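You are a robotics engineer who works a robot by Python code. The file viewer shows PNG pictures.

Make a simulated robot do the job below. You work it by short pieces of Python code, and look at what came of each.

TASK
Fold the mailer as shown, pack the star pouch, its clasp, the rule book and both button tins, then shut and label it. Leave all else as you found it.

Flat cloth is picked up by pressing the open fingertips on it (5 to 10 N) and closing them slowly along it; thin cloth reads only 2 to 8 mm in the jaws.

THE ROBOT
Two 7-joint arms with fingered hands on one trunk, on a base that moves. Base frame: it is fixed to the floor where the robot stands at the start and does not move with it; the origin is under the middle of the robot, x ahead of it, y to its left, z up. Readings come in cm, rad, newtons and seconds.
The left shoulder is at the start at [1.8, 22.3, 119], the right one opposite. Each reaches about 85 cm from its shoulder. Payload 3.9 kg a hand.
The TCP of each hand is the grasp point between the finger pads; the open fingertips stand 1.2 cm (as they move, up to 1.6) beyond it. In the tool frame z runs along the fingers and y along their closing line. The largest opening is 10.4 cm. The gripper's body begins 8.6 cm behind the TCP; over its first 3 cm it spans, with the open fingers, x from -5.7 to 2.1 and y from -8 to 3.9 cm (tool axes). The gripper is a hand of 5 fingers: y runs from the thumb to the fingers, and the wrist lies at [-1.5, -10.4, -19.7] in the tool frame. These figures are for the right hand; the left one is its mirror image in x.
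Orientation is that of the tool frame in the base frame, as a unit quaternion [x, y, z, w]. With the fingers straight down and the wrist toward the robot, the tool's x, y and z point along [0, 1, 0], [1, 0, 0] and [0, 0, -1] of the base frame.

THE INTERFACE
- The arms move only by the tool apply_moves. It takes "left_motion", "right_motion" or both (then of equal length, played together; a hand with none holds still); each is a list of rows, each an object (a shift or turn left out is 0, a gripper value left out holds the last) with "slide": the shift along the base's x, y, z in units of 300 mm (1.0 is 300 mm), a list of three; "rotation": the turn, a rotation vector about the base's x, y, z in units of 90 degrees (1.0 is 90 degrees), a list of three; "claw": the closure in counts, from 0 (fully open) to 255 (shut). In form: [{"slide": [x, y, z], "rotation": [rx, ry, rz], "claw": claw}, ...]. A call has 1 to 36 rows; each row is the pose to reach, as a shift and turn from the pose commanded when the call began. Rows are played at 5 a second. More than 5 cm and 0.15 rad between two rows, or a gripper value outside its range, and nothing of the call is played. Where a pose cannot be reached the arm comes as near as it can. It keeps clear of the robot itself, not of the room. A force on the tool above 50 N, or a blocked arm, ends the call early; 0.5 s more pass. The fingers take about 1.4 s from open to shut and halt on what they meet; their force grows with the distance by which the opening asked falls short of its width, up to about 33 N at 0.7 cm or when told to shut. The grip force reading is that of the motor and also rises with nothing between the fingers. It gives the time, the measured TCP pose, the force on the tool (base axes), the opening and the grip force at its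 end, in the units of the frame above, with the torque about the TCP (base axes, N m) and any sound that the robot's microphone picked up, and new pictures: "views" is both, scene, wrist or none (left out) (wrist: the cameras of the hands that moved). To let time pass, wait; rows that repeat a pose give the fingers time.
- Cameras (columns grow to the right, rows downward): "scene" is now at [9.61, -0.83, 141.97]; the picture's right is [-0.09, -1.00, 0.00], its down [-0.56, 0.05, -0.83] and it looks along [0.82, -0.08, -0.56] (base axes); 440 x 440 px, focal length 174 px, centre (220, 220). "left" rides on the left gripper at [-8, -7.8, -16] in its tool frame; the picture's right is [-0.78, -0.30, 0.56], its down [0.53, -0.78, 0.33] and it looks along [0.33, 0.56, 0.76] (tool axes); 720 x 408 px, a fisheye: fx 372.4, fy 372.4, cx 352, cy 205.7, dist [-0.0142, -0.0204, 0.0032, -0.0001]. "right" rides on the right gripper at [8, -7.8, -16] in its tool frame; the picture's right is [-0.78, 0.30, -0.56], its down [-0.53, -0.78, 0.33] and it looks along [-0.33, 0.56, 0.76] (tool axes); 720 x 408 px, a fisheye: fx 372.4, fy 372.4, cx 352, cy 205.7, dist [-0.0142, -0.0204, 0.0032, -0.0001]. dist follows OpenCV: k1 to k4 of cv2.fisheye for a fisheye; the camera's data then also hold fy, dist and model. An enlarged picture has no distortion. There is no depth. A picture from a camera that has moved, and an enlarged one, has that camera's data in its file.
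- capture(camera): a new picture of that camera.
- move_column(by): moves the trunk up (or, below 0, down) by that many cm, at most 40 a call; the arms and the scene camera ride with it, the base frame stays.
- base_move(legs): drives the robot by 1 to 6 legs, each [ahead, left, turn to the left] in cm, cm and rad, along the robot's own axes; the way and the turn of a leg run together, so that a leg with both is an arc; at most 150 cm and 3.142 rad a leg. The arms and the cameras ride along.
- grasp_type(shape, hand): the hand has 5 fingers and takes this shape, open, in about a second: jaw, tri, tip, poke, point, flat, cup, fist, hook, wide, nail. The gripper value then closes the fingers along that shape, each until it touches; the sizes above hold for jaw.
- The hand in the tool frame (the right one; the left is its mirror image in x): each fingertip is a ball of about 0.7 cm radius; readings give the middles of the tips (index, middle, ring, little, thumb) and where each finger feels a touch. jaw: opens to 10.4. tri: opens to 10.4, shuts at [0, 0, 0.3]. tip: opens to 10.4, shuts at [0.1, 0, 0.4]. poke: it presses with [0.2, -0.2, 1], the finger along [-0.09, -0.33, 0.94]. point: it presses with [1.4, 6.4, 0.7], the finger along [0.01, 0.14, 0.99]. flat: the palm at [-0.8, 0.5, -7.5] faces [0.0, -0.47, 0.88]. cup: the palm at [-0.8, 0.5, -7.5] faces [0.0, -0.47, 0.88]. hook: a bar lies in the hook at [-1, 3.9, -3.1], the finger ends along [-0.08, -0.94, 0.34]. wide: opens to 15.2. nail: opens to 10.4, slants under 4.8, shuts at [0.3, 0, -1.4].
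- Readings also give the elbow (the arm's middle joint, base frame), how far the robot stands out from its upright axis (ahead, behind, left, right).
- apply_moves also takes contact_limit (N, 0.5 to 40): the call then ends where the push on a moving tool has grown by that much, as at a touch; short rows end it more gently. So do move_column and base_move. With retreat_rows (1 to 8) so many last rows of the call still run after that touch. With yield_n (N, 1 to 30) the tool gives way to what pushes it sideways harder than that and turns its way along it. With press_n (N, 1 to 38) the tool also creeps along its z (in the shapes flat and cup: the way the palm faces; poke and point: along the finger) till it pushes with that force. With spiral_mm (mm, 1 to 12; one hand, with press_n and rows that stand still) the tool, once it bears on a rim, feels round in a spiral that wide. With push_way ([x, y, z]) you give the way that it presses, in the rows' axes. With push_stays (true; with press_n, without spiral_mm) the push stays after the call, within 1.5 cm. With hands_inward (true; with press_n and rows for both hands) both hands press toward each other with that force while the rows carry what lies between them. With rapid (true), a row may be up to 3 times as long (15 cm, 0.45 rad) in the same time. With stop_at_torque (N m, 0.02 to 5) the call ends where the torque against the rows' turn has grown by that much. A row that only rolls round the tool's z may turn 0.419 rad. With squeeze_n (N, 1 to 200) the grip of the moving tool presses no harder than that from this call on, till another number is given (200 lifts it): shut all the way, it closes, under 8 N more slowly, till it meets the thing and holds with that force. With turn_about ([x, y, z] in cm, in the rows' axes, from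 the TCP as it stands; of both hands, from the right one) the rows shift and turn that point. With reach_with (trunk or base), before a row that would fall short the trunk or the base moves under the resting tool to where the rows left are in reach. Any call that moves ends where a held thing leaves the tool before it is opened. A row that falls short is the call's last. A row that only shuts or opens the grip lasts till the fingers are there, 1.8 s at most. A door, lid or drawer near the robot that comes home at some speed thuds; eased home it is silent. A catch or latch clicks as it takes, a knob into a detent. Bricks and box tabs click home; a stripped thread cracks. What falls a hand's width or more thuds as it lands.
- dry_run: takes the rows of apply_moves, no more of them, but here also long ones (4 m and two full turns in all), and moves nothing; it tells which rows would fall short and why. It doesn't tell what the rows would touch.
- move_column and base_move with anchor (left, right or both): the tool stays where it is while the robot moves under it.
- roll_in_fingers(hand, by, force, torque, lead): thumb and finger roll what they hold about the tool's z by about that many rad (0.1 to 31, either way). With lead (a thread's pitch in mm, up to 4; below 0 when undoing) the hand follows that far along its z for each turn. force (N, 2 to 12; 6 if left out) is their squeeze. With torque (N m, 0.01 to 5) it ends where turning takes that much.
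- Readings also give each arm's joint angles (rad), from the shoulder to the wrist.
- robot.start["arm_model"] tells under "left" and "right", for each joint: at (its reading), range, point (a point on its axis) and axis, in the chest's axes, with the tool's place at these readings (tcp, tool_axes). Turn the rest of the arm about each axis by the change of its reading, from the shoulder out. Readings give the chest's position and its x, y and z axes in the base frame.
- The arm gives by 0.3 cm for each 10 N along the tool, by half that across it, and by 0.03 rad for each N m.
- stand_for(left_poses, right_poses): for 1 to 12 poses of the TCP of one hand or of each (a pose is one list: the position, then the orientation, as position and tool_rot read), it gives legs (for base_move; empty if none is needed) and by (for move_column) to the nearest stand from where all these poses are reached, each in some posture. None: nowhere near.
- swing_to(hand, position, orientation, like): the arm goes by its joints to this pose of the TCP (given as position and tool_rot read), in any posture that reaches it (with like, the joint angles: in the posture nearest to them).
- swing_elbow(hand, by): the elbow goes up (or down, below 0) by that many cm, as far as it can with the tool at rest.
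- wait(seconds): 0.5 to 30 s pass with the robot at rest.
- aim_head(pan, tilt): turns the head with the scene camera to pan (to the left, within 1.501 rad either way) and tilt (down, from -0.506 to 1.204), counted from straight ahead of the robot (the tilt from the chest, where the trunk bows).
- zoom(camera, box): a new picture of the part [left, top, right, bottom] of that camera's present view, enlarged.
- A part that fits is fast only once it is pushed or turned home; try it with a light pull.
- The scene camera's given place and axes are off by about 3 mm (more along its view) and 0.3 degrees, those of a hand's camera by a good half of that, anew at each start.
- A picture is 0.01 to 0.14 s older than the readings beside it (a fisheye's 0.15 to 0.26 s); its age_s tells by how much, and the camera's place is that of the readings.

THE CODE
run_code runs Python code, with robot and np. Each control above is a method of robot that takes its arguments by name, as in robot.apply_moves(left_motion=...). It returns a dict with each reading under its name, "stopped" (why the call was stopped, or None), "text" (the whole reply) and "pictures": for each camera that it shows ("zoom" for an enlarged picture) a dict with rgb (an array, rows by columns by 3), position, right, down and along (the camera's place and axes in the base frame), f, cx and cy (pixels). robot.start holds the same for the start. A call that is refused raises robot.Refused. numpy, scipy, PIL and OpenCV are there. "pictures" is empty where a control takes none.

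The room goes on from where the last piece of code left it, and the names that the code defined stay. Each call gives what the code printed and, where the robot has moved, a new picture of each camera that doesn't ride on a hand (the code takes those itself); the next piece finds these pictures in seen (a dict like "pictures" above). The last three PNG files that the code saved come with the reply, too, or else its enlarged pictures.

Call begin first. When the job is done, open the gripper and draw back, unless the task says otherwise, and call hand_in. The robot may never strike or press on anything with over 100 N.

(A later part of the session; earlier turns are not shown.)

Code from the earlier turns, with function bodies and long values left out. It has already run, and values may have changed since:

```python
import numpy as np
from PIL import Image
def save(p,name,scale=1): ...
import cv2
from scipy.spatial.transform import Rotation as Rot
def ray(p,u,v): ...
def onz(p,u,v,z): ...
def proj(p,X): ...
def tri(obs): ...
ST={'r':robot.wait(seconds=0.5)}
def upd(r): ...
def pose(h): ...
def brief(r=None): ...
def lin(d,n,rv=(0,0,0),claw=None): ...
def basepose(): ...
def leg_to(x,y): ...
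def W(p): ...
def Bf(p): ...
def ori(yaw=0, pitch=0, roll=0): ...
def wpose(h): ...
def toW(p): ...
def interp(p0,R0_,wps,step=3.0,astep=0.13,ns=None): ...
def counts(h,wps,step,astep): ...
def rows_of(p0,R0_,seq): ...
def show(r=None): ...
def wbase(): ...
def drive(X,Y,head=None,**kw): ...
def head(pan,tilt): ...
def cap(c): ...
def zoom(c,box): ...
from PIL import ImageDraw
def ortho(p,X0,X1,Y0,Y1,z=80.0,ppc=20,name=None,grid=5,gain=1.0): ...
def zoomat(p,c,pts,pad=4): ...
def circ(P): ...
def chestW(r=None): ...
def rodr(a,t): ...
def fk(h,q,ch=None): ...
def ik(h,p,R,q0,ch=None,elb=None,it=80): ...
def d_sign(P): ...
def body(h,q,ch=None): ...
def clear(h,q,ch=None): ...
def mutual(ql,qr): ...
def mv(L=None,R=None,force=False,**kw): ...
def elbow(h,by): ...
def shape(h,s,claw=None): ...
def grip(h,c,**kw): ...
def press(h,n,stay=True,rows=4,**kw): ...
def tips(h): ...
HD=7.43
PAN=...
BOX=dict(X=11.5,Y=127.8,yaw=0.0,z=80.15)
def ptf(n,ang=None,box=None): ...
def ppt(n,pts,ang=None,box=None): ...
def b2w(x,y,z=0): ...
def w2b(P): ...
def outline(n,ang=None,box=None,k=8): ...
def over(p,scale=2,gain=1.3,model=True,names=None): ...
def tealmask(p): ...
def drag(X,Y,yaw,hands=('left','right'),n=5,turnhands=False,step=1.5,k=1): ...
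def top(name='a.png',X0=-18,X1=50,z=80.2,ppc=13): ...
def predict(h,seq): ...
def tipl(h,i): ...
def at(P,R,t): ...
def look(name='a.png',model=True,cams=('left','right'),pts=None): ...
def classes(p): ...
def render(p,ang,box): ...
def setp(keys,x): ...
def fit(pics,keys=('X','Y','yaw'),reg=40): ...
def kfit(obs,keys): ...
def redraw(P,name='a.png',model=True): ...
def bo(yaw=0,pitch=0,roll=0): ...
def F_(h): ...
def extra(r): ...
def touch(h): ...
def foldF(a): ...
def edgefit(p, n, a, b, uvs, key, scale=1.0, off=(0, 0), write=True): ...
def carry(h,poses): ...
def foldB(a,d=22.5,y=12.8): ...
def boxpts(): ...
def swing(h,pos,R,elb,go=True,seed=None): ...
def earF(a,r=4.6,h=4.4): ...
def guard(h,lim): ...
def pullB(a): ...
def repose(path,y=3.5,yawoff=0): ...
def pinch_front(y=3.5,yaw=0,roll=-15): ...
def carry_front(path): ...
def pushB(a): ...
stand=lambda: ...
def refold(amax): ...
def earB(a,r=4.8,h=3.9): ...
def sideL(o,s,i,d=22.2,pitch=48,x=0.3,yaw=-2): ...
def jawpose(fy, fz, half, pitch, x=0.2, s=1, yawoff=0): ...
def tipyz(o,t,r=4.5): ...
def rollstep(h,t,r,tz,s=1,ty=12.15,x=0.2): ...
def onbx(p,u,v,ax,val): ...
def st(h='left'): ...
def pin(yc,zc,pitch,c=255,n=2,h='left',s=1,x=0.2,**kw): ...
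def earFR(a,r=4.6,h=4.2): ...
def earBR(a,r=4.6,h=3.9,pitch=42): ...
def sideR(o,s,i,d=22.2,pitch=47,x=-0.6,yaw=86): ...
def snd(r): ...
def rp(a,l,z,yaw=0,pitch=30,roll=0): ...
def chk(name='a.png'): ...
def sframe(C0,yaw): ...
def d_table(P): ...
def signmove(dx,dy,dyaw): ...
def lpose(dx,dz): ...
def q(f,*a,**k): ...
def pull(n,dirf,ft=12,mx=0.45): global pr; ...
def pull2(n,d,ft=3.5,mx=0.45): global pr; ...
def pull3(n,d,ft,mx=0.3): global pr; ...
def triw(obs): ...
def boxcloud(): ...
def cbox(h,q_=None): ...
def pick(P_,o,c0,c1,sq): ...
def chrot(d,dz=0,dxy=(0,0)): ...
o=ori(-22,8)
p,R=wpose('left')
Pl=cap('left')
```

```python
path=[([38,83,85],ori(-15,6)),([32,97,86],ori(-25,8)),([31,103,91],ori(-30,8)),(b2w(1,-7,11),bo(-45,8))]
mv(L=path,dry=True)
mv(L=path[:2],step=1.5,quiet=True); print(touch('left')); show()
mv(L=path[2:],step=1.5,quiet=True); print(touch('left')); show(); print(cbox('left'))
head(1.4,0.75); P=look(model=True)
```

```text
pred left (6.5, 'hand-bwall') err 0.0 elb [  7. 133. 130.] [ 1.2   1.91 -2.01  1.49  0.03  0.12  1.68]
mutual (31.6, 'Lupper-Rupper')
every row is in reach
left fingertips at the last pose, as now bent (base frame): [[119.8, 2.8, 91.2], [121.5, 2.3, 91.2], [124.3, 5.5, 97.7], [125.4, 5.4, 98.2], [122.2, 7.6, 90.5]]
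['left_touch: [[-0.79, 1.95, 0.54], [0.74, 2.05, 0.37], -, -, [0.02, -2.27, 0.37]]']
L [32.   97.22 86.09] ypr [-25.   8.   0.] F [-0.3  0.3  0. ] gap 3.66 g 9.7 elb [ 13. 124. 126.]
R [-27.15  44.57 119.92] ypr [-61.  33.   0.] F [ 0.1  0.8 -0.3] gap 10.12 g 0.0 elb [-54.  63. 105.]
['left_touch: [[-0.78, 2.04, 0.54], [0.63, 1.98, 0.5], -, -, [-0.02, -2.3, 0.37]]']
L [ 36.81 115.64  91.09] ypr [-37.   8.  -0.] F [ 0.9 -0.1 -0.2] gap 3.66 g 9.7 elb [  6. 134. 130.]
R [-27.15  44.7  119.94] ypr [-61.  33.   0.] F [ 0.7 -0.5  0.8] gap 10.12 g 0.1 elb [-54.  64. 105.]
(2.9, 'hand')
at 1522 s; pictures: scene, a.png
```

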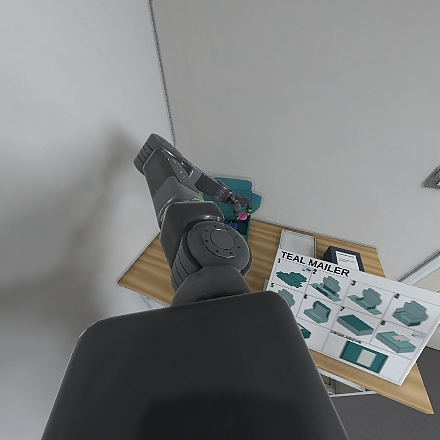

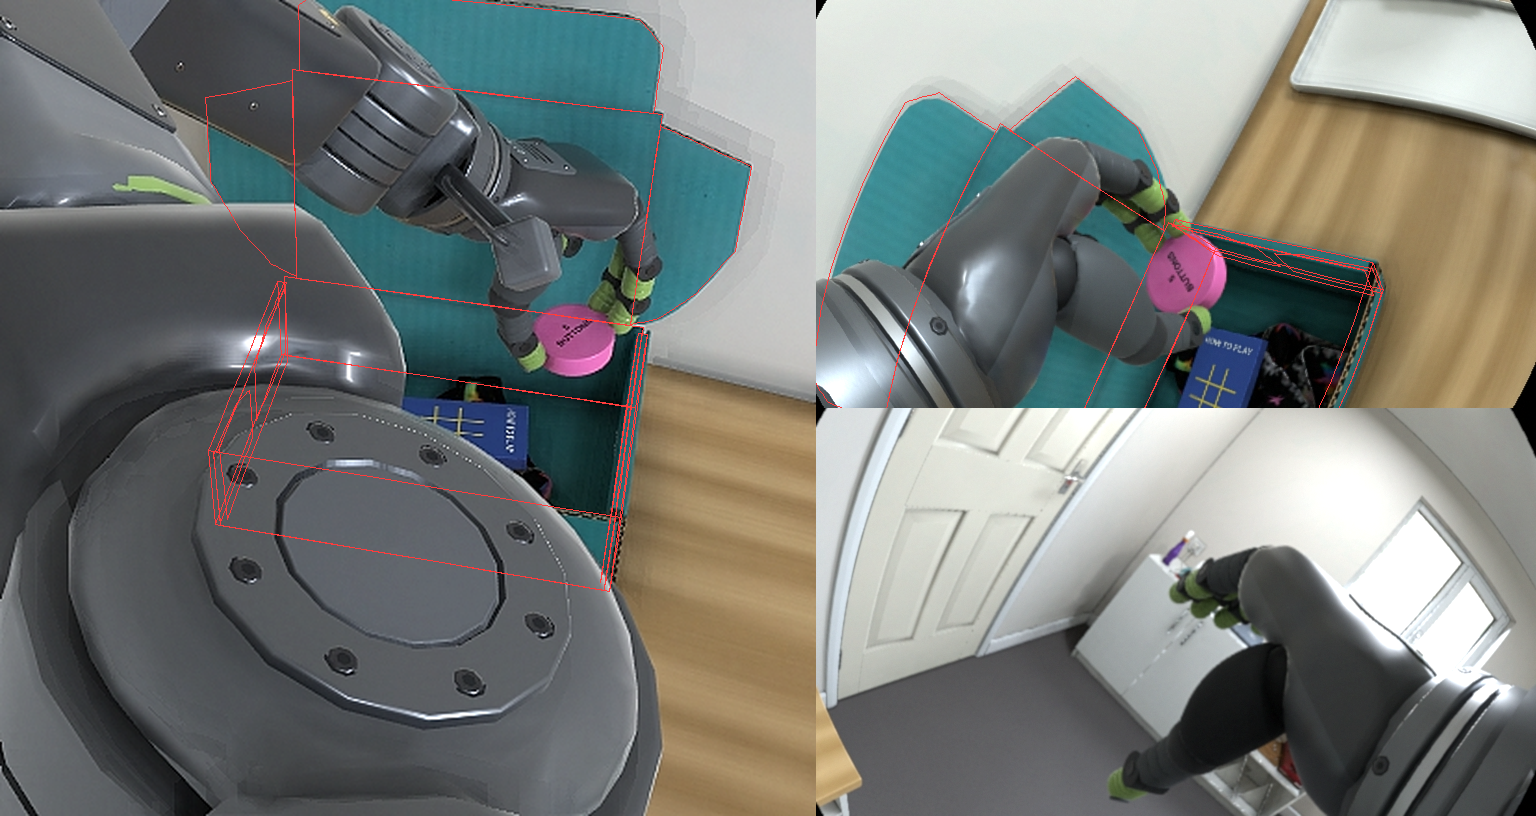

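```python
def bortho(p,z,name=None,ppc=36,gain=2.0,x0=-9,x1=9,y0=-12.5,y1=12.5):
    xs=x1-(np.arange(int((x1-x0)*ppc))+.5)/ppc; ys=y1-(np.arange(int((y1-y0)*ppc))+.5)/ppc
    G=np.stack(np.meshgrid(xs,ys,indexing='ij'),-1).reshape(-1,2); G=np.c_[G,np.full(len(G),z)]
    G=Rot.from_euler('z',BOX['yaw'],degrees=True).apply(G)+[BOX['X'],BOX['Y'],BOX['z']]
    uv=proj(p,G).reshape(len(xs),len(ys),2).astype(np.float32)-0.5
    im=np.clip(cv2.remap(p['rgb'],uv[...,0],uv[...,1],cv2.INTER_CUBIC).astype(float)*gain,0,255).astype(np.uint8)
    I=Image.fromarray(im); d=ImageDraw.Draw(I)
    for x in range(int(x0)+1,int(x1)):
        v=(x1-x)*ppc; d.text((2,v-5),str(x),fill=(255,255,0))
        for y in range(int(y0),int(y1)+1):
            u=(y1-y)*ppc
            if x%2==0 and y%2==0: d.line([u-3,v,u+3,v],fill=(255,0,0)); d.line([u,v-3,u,v+3],fill=(255,0,0))
    for y in range(int(y0),int(y1)+1): d.text(((y1-y)*ppc-5,2),str(y),fill=(255,255,0))
    d.rectangle([(y1-10.4)*ppc,(x1-7.3)*ppc,(y1+10.4)*ppc,(x1+7.3)*ppc],outline=(255,255,255))
    if name: I.save(name)
    return I
upd(robot.wait(seconds=0.5)); P['left']=cap('left')
bortho(P['left'],2.0,'a.png'); bortho(P['scene'],2.0,'b.png')
```

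```text
at 1522 s; pictures: scene, a.png, b.png
```

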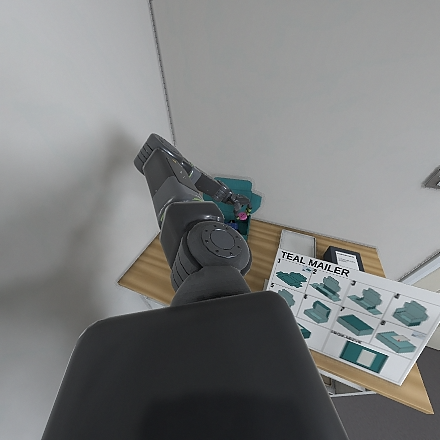

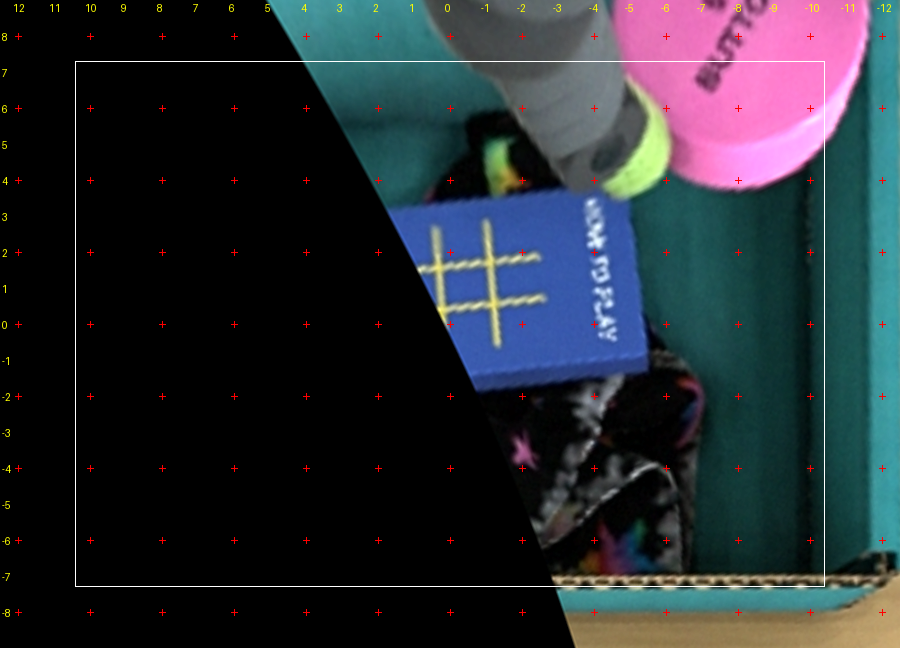

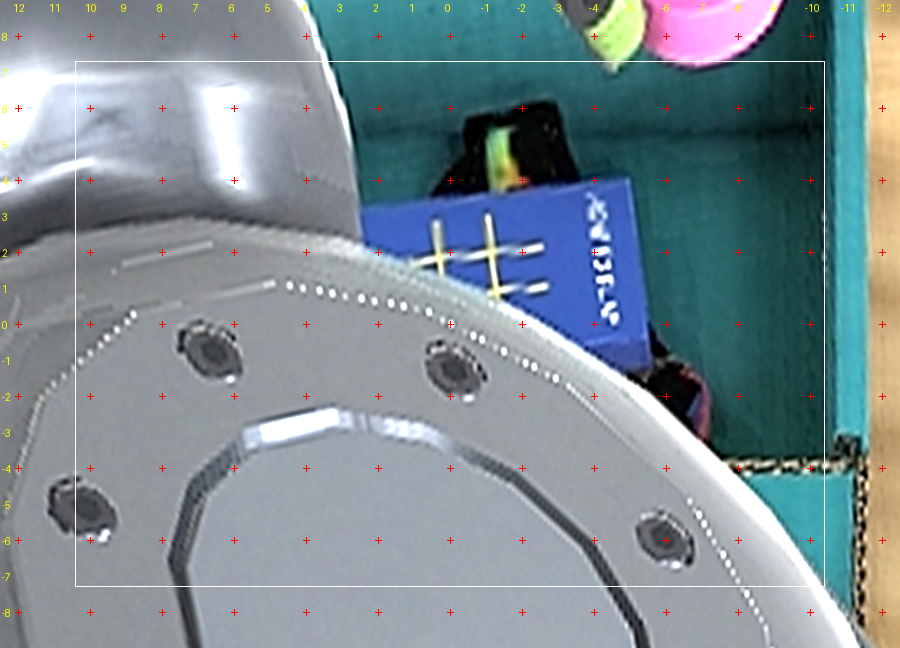

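```python
o=bo(-18,14)
mv(L=[(b2w(2.0,-7.4,8.5),o)],step=1.0,contact_limit=3,quiet=True); print(touch('left'),cbox('left'))
mv(L=[(b2w(2.5,-7.5,4.0),o),(b2w(2.5,-7.5,1.95),o)],step=0.5,contact_limit=3,quiet=True); print(touch('left'),F_('left'),w2b(wpose('left')[0]))
print([np.round(w2b(t),1).tolist() for t in tips('left')])
upd(robot.wait(seconds=0.5)); P=look(model=False)
```

```text
['left_touch: [[-0.79, 2.02, 0.43], [0.69, 1.98, 0.45], -, -, [0.01, -2.31, 0.39]]'] (3.7, 'hand')
  > stopped in row 15 (left hand): the force on the tool changed by as much as was asked; the commanded pose now lies on the row's line, as far along as the tool got
['left_touch: [[-0.79, 1.97, 0.39], [0.85, 1.95, 0.44], -, -, [-0.01, -2.26, 0.44]]'] [-0.1  0.4  0. ] [ 2.39 -7.34  2.12]
[[4.5, -8.9, 2.4], [5.1, -7.3, 2.3], [1.2, -4.2, 8.4], [1.4, -3.1, 8.8], [-0.1, -6.5, 1.2]]
at 1528 s; pictures: scene, a.png
```

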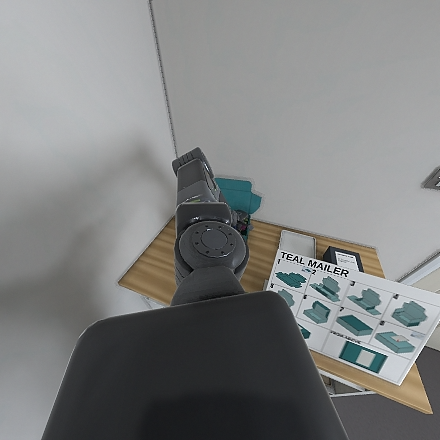

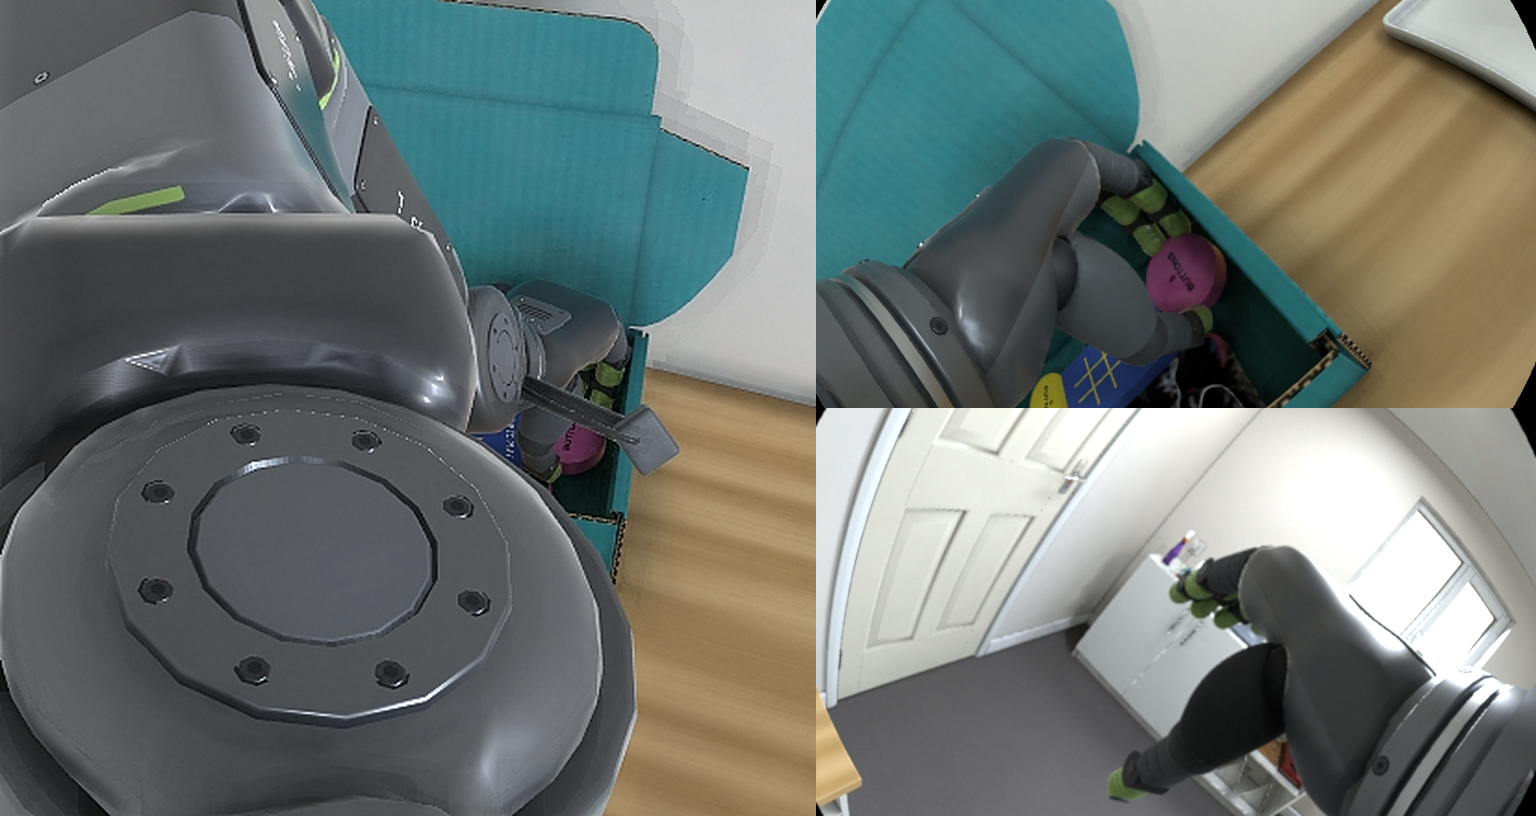

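```python
p,R=wpose('left')
for c in (165,150,140):
    grip('left',c); print(touch('left'),F_('left'))
mv(L=[(b2w(2.1,-7.3,5),R)],step=0.6,contact_limit=4,quiet=True); print(touch('left'),F_('left'))
mv(L=[(b2w(1,-7,11),R),(b2w(-1,2,17),bo(-35,12))],step=1.5,quiet=True); show()
upd(robot.wait(seconds=0.5)); P=look(model=False); bortho(P['left'],1.5,'b.png')
```

```text
left gap 3.84 g 0.0
['left_touch: [[-0.79, 2.06, 0.48], [0.66, 2.09, 0.58], -, -, [-0.21, -2.8, 0.87]]'] [-0.9 -1.1  1.9]
left gap 4.22 g 0.0
['left_touch: [-, [1.12, 5.99, -3.19], -, -, [-0.36, -2.94, 1.01]]'] [-0.  -0.3  1.3]
left gap 4.64 g 0.1
['left_touch: [-, [1.25, 6.12, -3.22], -, -, [-0.24, -3.41, 1.07]]'] [-0.6 -0.8  2.5]
[] [-1.5 -0.1 -0.5]
L [ 33.71 124.26  97.19] ypr [-27.  12.  -1.] F [0.4 0.3 0. ] gap 4.64 g 0.0 elb [ -1. 139. 133.]
R [-27.17  44.7  120.01] ypr [-61.  33.  -0.] F [ 0.1 -0.3  0.5] gap 10.12 g 0.1 elb [-54.  63. 105.]
at 1536 s; pictures: scene, a.png, b.png
```

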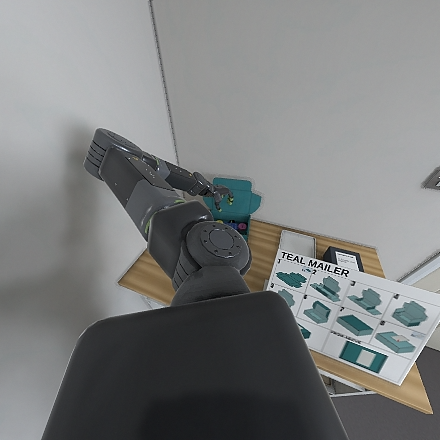

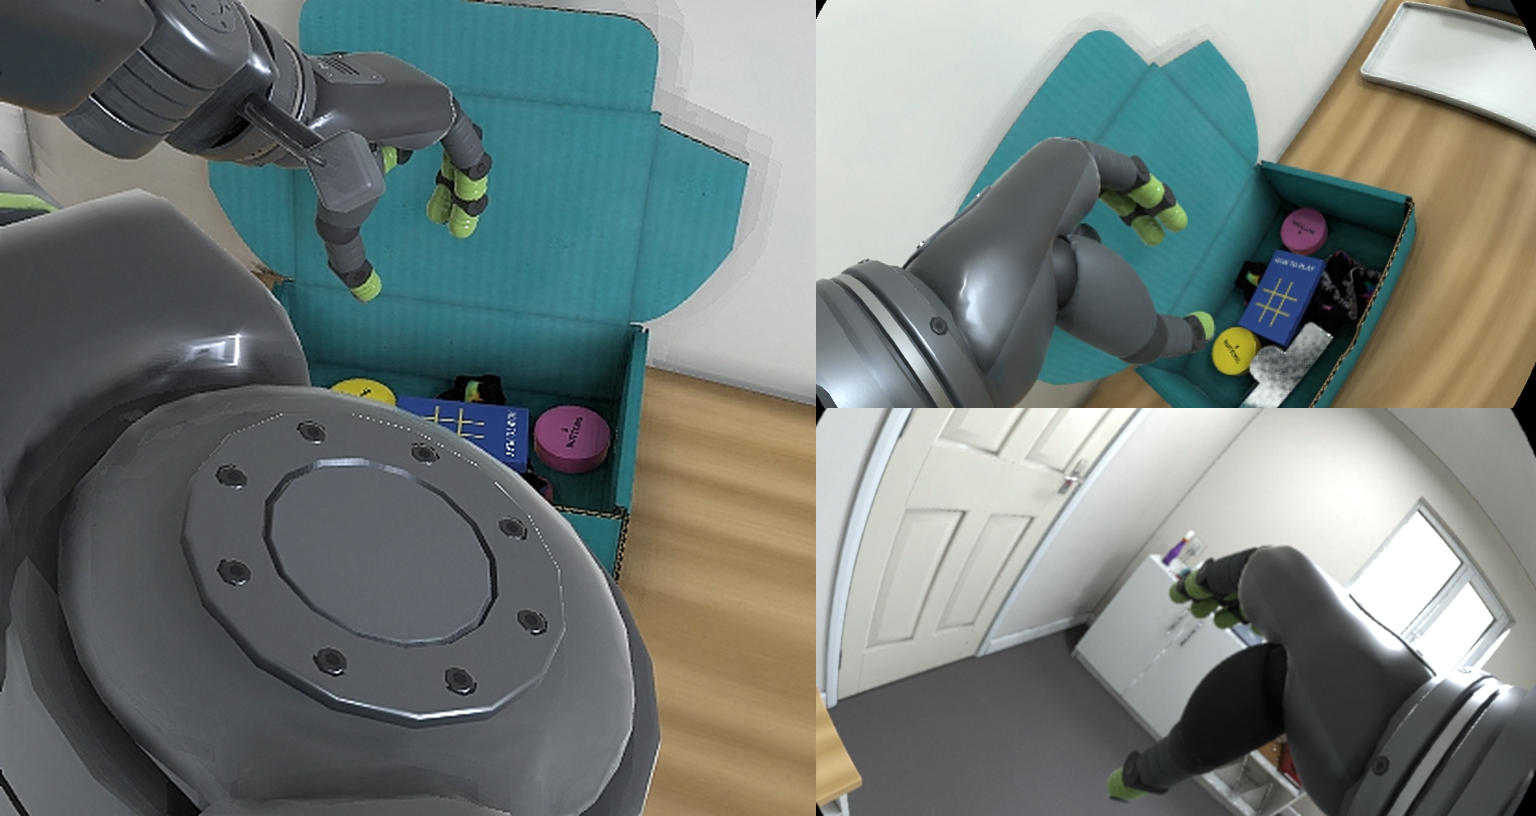

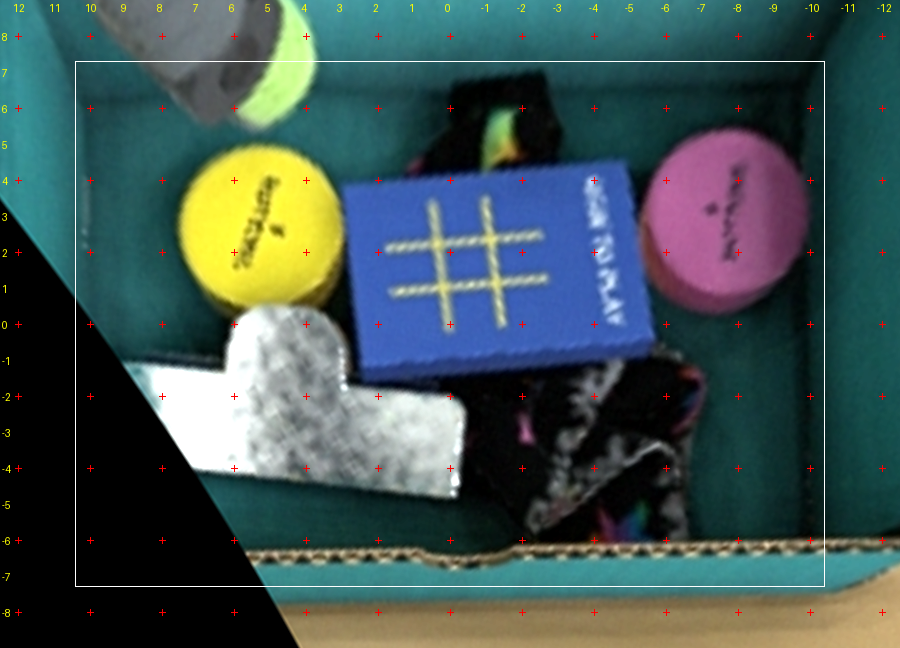

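```python
head(0.85,0.85)
S=cap('scene')
Z=zoomat(S,'scene',[[-7,56.6,80.4],[-7,98.3,80.4],[1,56.6,95],[1,98.3,95]])
over(Z,3,1.1,False).save('a.png')
print(PAN['wL'],PAN['tuck'],PAN['lid'],PAN['B'])
```

```text
('lid', (0, 10.25), (1, 0), [(13.629999999999999, 10.25), (27.279999999999998, 10.25), (25.479999999999997, 15.4), (19.83, 15.4), (16.53, 13.7), (14.33, 11.8)]) ('lid', (27.979999999999997, 0), (0, -1), [(27.979999999999997, -9.8), (27.979999999999997, 9.8), (31.979999999999997, 9.8), (33.379999999999995, 8.4), (33.379999999999995, -8.4), (31.979999999999997, -9.8)]) ('B', (13.53, 0), (0, -1), [(13.53, -10.25), (13.53, 10.25), (27.979999999999997, 10.25), (27.979999999999997, -10.25)]) ('base', (7.43, 0), (0, -1), [(7.43, -11.0), (7.43, 11.0), (13.53, 11.0), (13.53, -11.0)])
at 1537 s; pictures: scene, a.png
```

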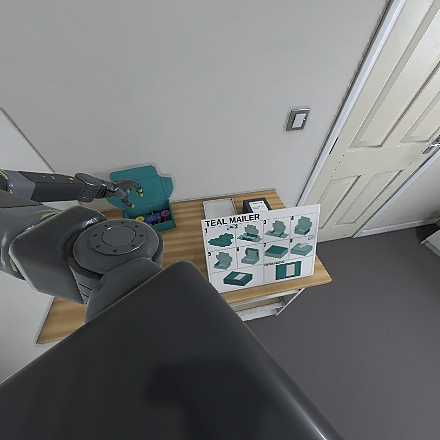

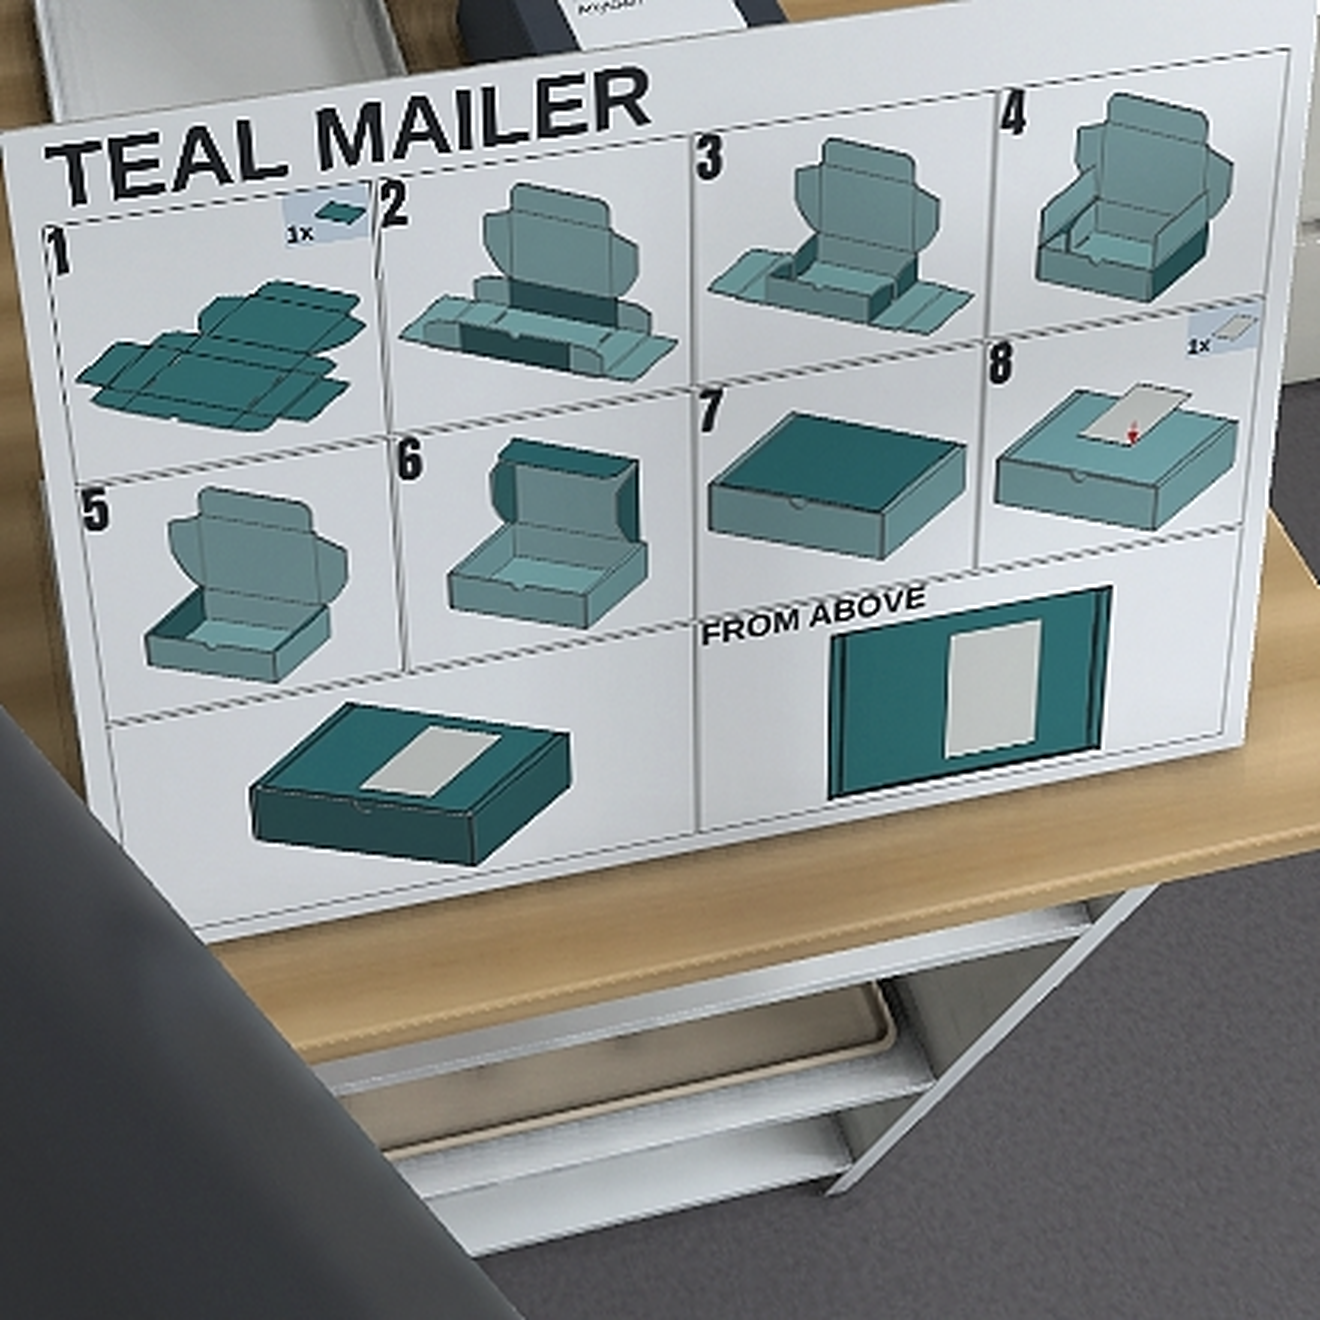

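```python
mv(L=[([24,120,99],ori(-20,25))],step=2.5,quiet=True)
elbow('left',-22)
X,Y,_=wbase()
for d in (-45,-30,-15):
    c,C=chestW(); b=np.array([X,Y,0]); ch=chrot(d-wbase()[2])
    qq,e,a,PP=ik('left',*wpose('left'),ST['r']['left_joint angles'],ch=ch)
    print(d,e,clear('left',qq,ch),np.round(PP[3]),np.round(qq,2),clear('right',ST['r']['right_joint angles'],ch),np.round(fk('right',ST['r']['right_joint angles'],ch)[0]))
```

```text
L [ 23.83 119.91  99.01] ypr [-20.  25.   0.] F [-0.5 -0.9  0.2] gap 4.64 g 0.1 elb [-12. 142. 130.]
R [-27.3   44.75 120.08] ypr [-61.  33.  -0.] F [0.  0.1 0.5] gap 10.12 g 0.0 elb [-54.  64. 105.]
  > left hand out of reach, approached as far as the arm can: row 1
(7.3, 'upper-lwall') [1.461, 2.553, -2.161, 2.168, -0.506, -0.349, 1.951]
-45 3.24652195316801e-05 (3.9, 'upper-lwall') [ -9. 146. 129.] [ 1.4   2.08 -2.06  2.14 -0.33 -0.5   1.89] (29.1, 'hand-sign') [-13.  49. 120.]
-30 5.9422528715803545e-06 (2.2, 'upper-lwall') [ -9. 148. 127.] [ 1.41  1.66 -1.97  2.04 -0.13 -0.54  1.74] (20.7, 'hand-sign') [ -1.  57. 120.]
-15 6.939855036285045e-06 (2.5, 'upper-lwall') [-10. 147. 126.] [ 1.51  1.25 -2.01  1.86 -0.   -0.51  1.67] (17.0, 'hand-sign') [  9.  67. 120.]
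at 1539 s; pictures: scene
```

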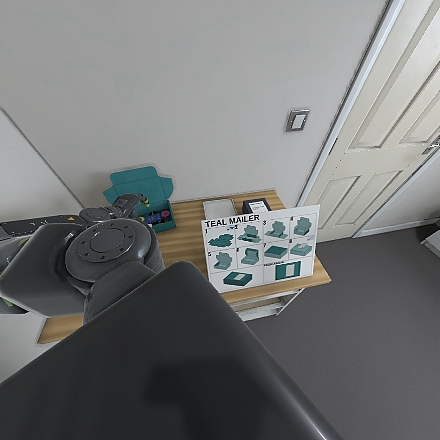

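```python
mv(L=[([28,104,102],ori(-30,25))],step=2.5,quiet=True); show(); print(ST['r']['left_joint angles'])
elbow('left',-18)
for d in (-45,-30,-15):
    c,C=chestW(); b=np.array([X,Y,0]); ch=chrot(d-wbase()[2])
    qq,e,a,PP=ik('left',*wpose('left'),ST['r']['left_joint angles'],ch=ch)
    print(d,round(e,1),clear('left',qq,ch),np.round(PP[3]),np.round(qq,2))
```

```text
L [ 28.02 103.94 101.97] ypr [-30.  25.  -0.] F [-0.1  0.   0.1] gap 4.64 g 0.1 elb [  2. 137. 132.]
R [-27.13  44.64 119.92] ypr [-61.  33.  -0.] F [-0.3  0.   0.3] gap 10.12 g 0.0 elb [-54.  64. 105.]
[1.264, 2.105, -1.874, 2.203, -0.145, -0.572, 1.827]
L [ 27.98 103.9  101.94] ypr [-30.  25.  -0.] F [-0.2 -0.2 -0.6] gap 4.64 g 0.1 elb [ -6. 137. 114.]
R [-27.22  44.75 119.98] ypr [-61.  33.  -0.] F [-0.7 -0.2 -0.6] gap 10.12 g 0.0 elb [-54.  64. 105.]
(6.9, 'cam-sign') [2.154, 2.412, -2.194, 2.204, 0.518, -0.717, 0.682]
-45 0.0 (6.8, 'cam-sign') [  0. 140. 123.] [ 2.22  1.78 -2.55  2.08  0.24 -0.66  1.29]
-30 0.0 (6.8, 'cam-sign') [  3. 137. 133.] [ 2.01  1.12 -2.55  1.9   0.01 -0.58  1.93]
-15 0.0 (6.8, 'cam-sign') [ -0. 133. 135.] [ 1.91  0.66 -2.5   1.66 -0.06 -0.47  2.2 ]
at 1543 s; pictures: scene
```

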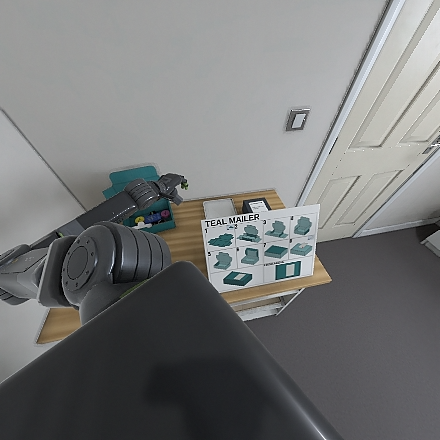

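```python
for pos,o_,el in (([28,106,103],ori(-25,25),[0,130,108]),([28,110,103],ori(-15,25),[0,130,108])):
    swing('left',pos,o_,el,go=False,seed=[0.0,1.1,-0.2,1.9,0.3,-1.1,1.0])
for d in (-50,-40,-30,-20):
    ch=chrot(d-wbase()[2]); print(d,clear('left',ST['r']['left_joint angles'],ch),np.round(fk('left',ST['r']['left_joint angles'],ch)[0]))
```

```text
swing [-0.73  0.56  0.98  2.24  0.56 -0.92  0.44] err 0.0 0 elb [ -9. 134. 107.] (6.9, 'cam-sign') (31.6, 'Lupper-Rupper') tcp range [ 18.  74. 102.] [ 33. 106. 121.]
swing [-0.76  0.5   1.02  2.27  0.43 -0.99  0.57] err 0.0 0 elb [-11. 135. 107.] (6.9, 'cam-sign') (31.6, 'Lupper-Rupper') tcp range [ 18.  74. 102.] [ 33. 110. 121.]
-50 (7.2, 'upper-lwall') [ 26. 116. 102.]
-40 (3.9, 'upper-lwall') [ 22. 126. 102.]
-30 (2.0, 'upper-lwall') [ 17. 136. 102.]
-20 (1.5, 'upper-lwall') [ 10. 144. 102.]
at 1543 s; pictures: none, as the robot has not moved
```

```python
mv(L=[([29,107,103],ori(-25,25))],step=2.5,quiet=True)
X,Y,_=wbase()
r=drive(X,Y,-48,anchor='left'); print(clear('left',r['left_joint angles']),r['left_joint angles'])
r=drive(X,Y,-35,anchor='left'); print(clear('left',r['left_joint angles']),r['left_joint angles'])
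elbow('left',-25)
```

```text
base [-35.93  99.51 -47.74]
L [ 29.04 107.1  102.99] ypr [-25.  25.   1.] F [-0.2 -0.2 -0.7] gap 4.64 g 0.1 elb [ -4. 141. 118.]
R [-15.66  47.69 119.91] ypr [-48.  33.  -0.] F [-0.4 -0.4  0.3] gap 10.12 g 0.1 elb [-46.  61. 105.]
(8.7, 'upper-lwall') [2.26, 2.051, -2.414, 2.133, 0.368, -0.761, 0.991]
base [-36.05  99.6  -35.2 ]
L [ 29.04 106.61 102.98] ypr [-25.  25.   1.] F [-0.  -0.4  0. ] gap 4.64 g 0.0 elb [  1. 140. 130.]
R [ -5.02  53.33 119.95] ypr [-36.  33.  -0.] F [-0.6  0.3  0.1] gap 10.12 g 0.1 elb [-37.  60. 105.]
(8.7, 'cam-sign') [2.121, 1.419, -2.562, 2.002, 0.119, -0.675, 1.67]
L [ 29.1  106.59 103.18] ypr [-25.  25.   1.] F [-0.6 -0.4 -1. ] gap 4.64 g 0.0 elb [ -1. 141. 120.]
R [ -5.07  53.33 119.98] ypr [-36.  33.  -0.] F [ 0.1 -1.   0. ] gap 10.12 g 0.0 elb [-37.  60. 105.]
  > left hand out of reach, approached as far as the arm can: row 1
(8.2, 'upper-lwall') [0.129, 1.361, -0.354, 2.007, 0.321, -0.752, 1.166]
at 1552 s; pictures: scene
```

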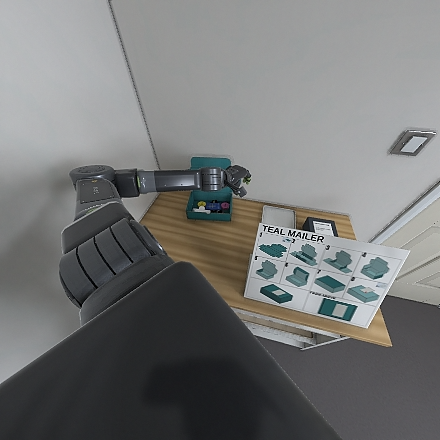

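```python
q(elbow,'left',-15)
mv(L=[([24,117,100],ori(-5,25))],step=2.5,quiet=True); show()
r=drive(X,Y,-12,anchor='left'); print(clear('left',r['left_joint angles']),clear('right',r['right_joint angles']),r['left_joint angles'])
shape('left','jaw',150)
head(0.6,0.75)
mv(L=[(b2w(-HD,3.0,13),bo(0,10))],step=2.5,quiet=True); show()
upd(robot.wait(seconds=0.5)); P=look(); fit([P['scene'],P['left']],('X','Y','yaw'))
```

```text
L [ 23.8  117.08 100.05] ypr [-5. 25.  0.] F [-0.2 -0.2  0.6] gap 4.64 g 0.1 elb [-16. 137. 103.]
R [ -5.15  53.25 119.99] ypr [-36.  33.   0.] F [-0.2  0.2  0.2] gap 10.12 g 0.0 elb [-38.  59. 105.]
base [-35.9   99.92 -12.28]
L [ 23.97 117.14 100.1 ] ypr [-5. 25. -0.] F [ 0.7  0.2 -0.2] gap 4.64 g 0.0 elb [-17. 134. 101.]
R [ 10.72  69.24 119.88] ypr [-13.  33.  -0.] F [ 0.3  0.2 -0.7] gap 10.12 g 0.0 elb [-22.  62. 105.]
(10.1, 'cam-sign') (16.7, 'hand-sign') [0.291, 0.515, -0.197, 1.927, 0.117, -1.091, 0.511]
left gap 4.13 g 0.0
L [ 27.24 124.43  93.13] ypr [ 7. 10. -0.] F [ 0.4 -0.9 -0.6] gap 4.13 g 0.0 elb [-14. 134. 102.]
R [ 10.73  69.24 119.87] ypr [-13.  33.  -0.] F [ 1.  -0.2  1.1] gap 10.12 g 0.0 elb [-22.  62. 105.]
fit {'X': 35.0, 'Y': 122.4, 'yaw': 8.8} 138
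at 1565 s; pictures: scene, a.png
```

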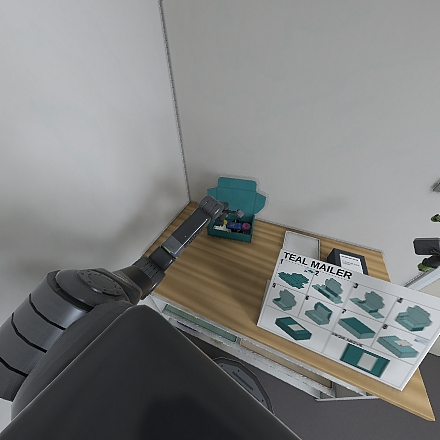

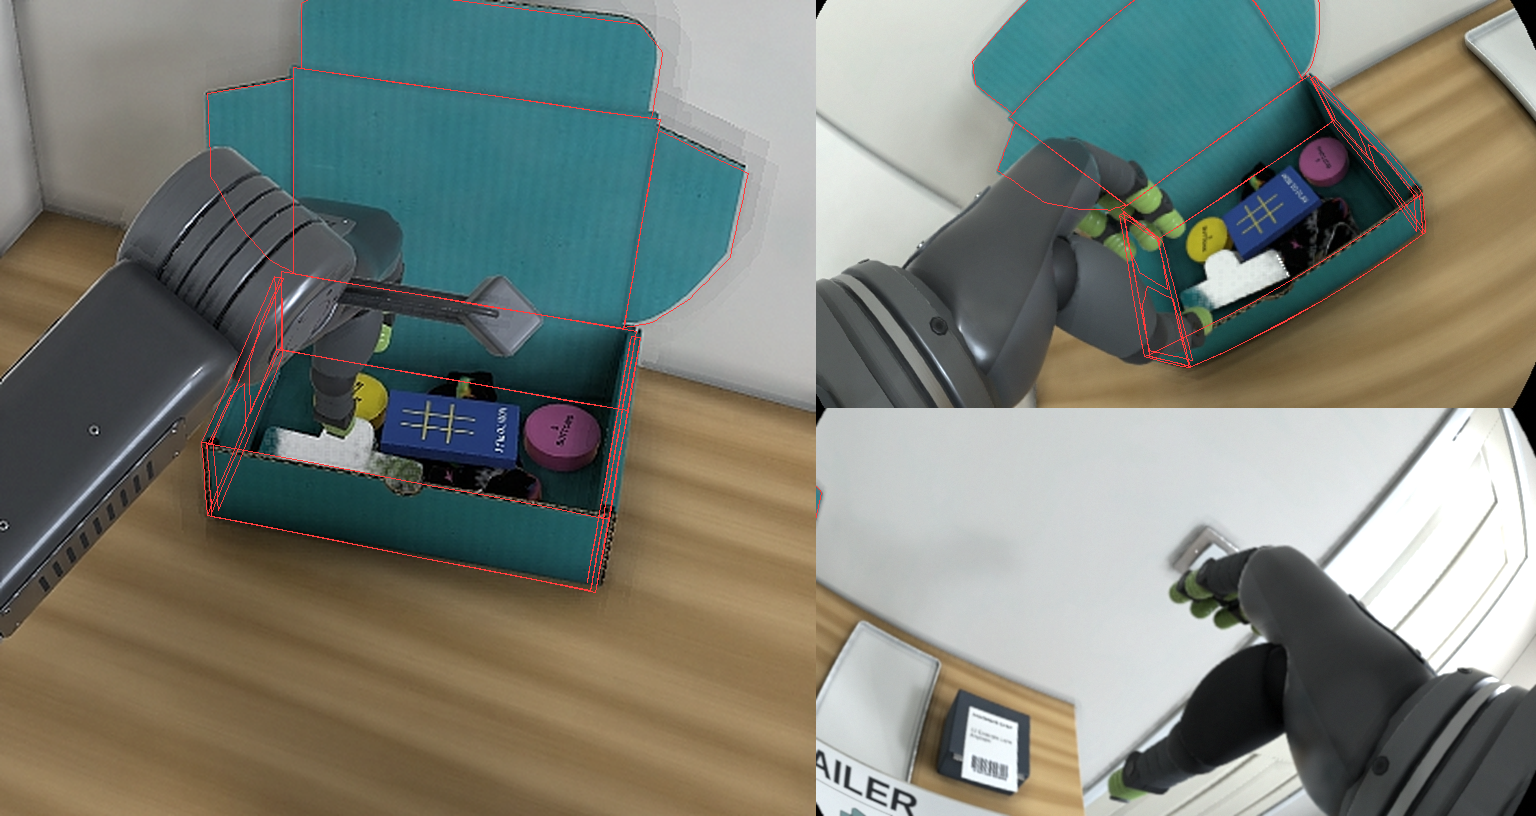

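```python
mv(L=[(b2w(-HD,3.0,8),bo(0,5),175),(b2w(-HD,3.0,4.1),bo(0,5))],step=1.0,contact_limit=4,quiet=True)
r=upd(robot.apply_moves(left_motion=[{'claw':255}]*2,squeeze_n=15)); print(touch('left'),r['left_finger_gap'],F_('left'))
path=carry('left',[(26,122,12),(16,122.5,18)])
mv(L=path,dry=True)
mv(L=path,step=1.5,quiet=True); show(); print(touch('left'))
B0=dict(BOX); BOX.update(X=16,Y=122.5,yaw=18)
upd(robot.wait(seconds=0.5)); P=look(); fit([P['scene'],P['left']],('X','Y','yaw'))
```

```text
['left_touch: [[-0.61, 0.26, 0.26], [1.04, 0.05, 0.28], [2.74, -0.04, -0.08], [4.17, -0.08, -1.23], [0.06, -0.19, 0.36]]'] 0.09 [-0.3 -0.6 -0.5]
pred left (8.7, 'hand-table') err 0.0 elb [-31. 134.  98.] [-0.17  0.4  -0.11  2.06 -0.16 -1.29  0.83]
mutual (31.6, 'Lupper-Rupper')
every row is in reach
left fingertips at the last pose, as now bent (base frame): [[118.2, 33.9, 84.0], [119.5, 35.0, 84.0], [120.7, 36.2, 84.2], [121.8, 37.2, 85.5], [117.9, 35.3, 83.9]]
L [  7.75 122.96  84.29] ypr [18.  5. -0.] F [-0.8 -0.4  1.2] gap 0.05 g 14.9 elb [-31. 134.  98.]
R [ 10.71  69.19 119.92] ypr [-13.  33.   0.] F [ 0.8 -0.3 -0.7] gap 10.12 g 0.1 elb [-22.  62. 105.]
['left_touch: [[-0.62, 0.23, 0.22], [1.04, -0.03, 0.27], [2.74, -0.14, 0.0], -, [0.05, -0.19, 0.34]]']
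fit {'X': 16.0, 'Y': 123.7, 'yaw': 25.7} 983
at 1575 s; pictures: scene, a.png
```

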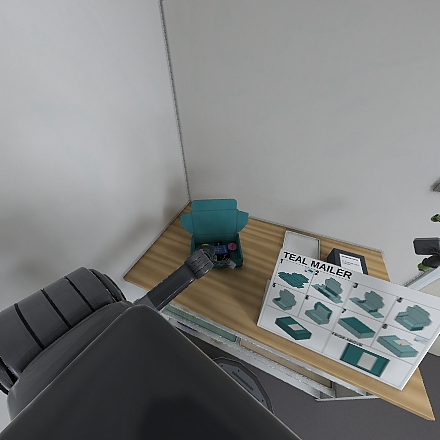

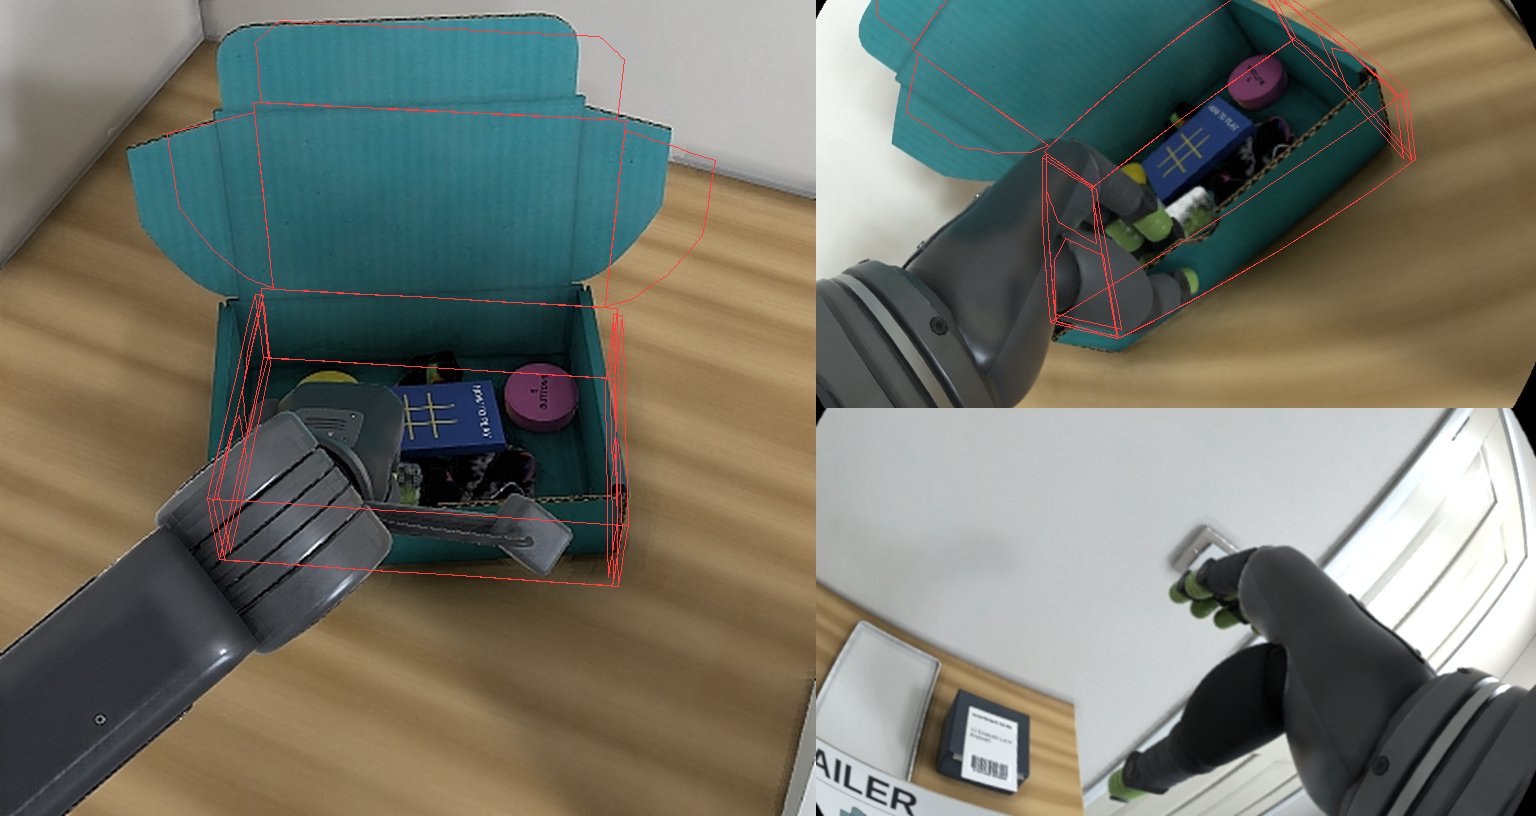

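```python
r=drive(-44,97,8,anchor='left'); print(clear('left',r['left_joint angles']),clear('right',r['right_joint angles']))
X,Y,_=wbase(); r=drive(X,Y,26,anchor='left'); print(clear('left',r['left_joint angles']),clear('right',r['right_joint angles']),touch('left'))
path=carry('left',[(7,121.5,25)])
mv(L=path,step=1.5,quiet=True); BOX.update(X=7,Y=121.5,yaw=25)
grip('left',175); p,R=wpose('left')
mv(L=[(p+[0,0,5],R),(b2w(-4,4,16),bo(-10,10))],step=1.5,quiet=True); show()
head(0,0.75)
upd(robot.wait(seconds=0.5)); P=look(); fit([P['scene'],P['left']],('X','Y','yaw','lid')); redraw(P); bortho(P['left'],1.2,'b.png')
```

```text
base [-44.47  96.55   8.12]
L [  7.87 122.92  84.13] ypr [18.  5. -0.] F [ 0.5 -0.1  2.7] gap 0.0 g 14.9 elb [-33. 127.  99.]
R [ 10.29  84.29 119.85] ypr [ 8. 33. -0.] F [-0.1  1.2 -0.7] gap 10.12 g 0.2 elb [-18.  67. 105.]
(8.9, 'hand-table') (15.1, 'upper-sign')
base [-44.5   96.82  26.11]
L [  7.84 122.99  84.17] ypr [19.  5.  0.] F [-0.9 -0.2  0.7] gap 0.0 g 14.8 elb [-34. 123. 102.]
R [ 11.43 101.49 119.91] ypr [25. 33.  0.] F [-0.5  0.7  0.1] gap 10.12 g 0.1 elb [-10.  76. 105.]
(9.0, 'hand-table') (8.0, 'upper-sign') ['left_touch: [[-0.58, 0.2, 0.27], [0.93, 0.0, 0.35], [2.65, -0.19, 0.01], -, [0.02, -0.19, 0.27]]']
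left gap 3.13 g 0.1
L [  1.88 123.43  96.1 ] ypr [15. 10.  0.] F [ 0.6  0.8 -0.7] gap 3.23 g 0.1 elb [-38. 131. 102.]
R [ 11.39 101.5  119.92] ypr [26. 33.  0.] F [0.4 0.5 0.3] gap 10.12 g 0.0 elb [ -9.  76. 105.]
fit {'X': 7.0, 'Y': 121.4, 'yaw': 24.9, 'lid': 2.1} 332
at 1592 s; pictures: scene, a.png, b.png
```

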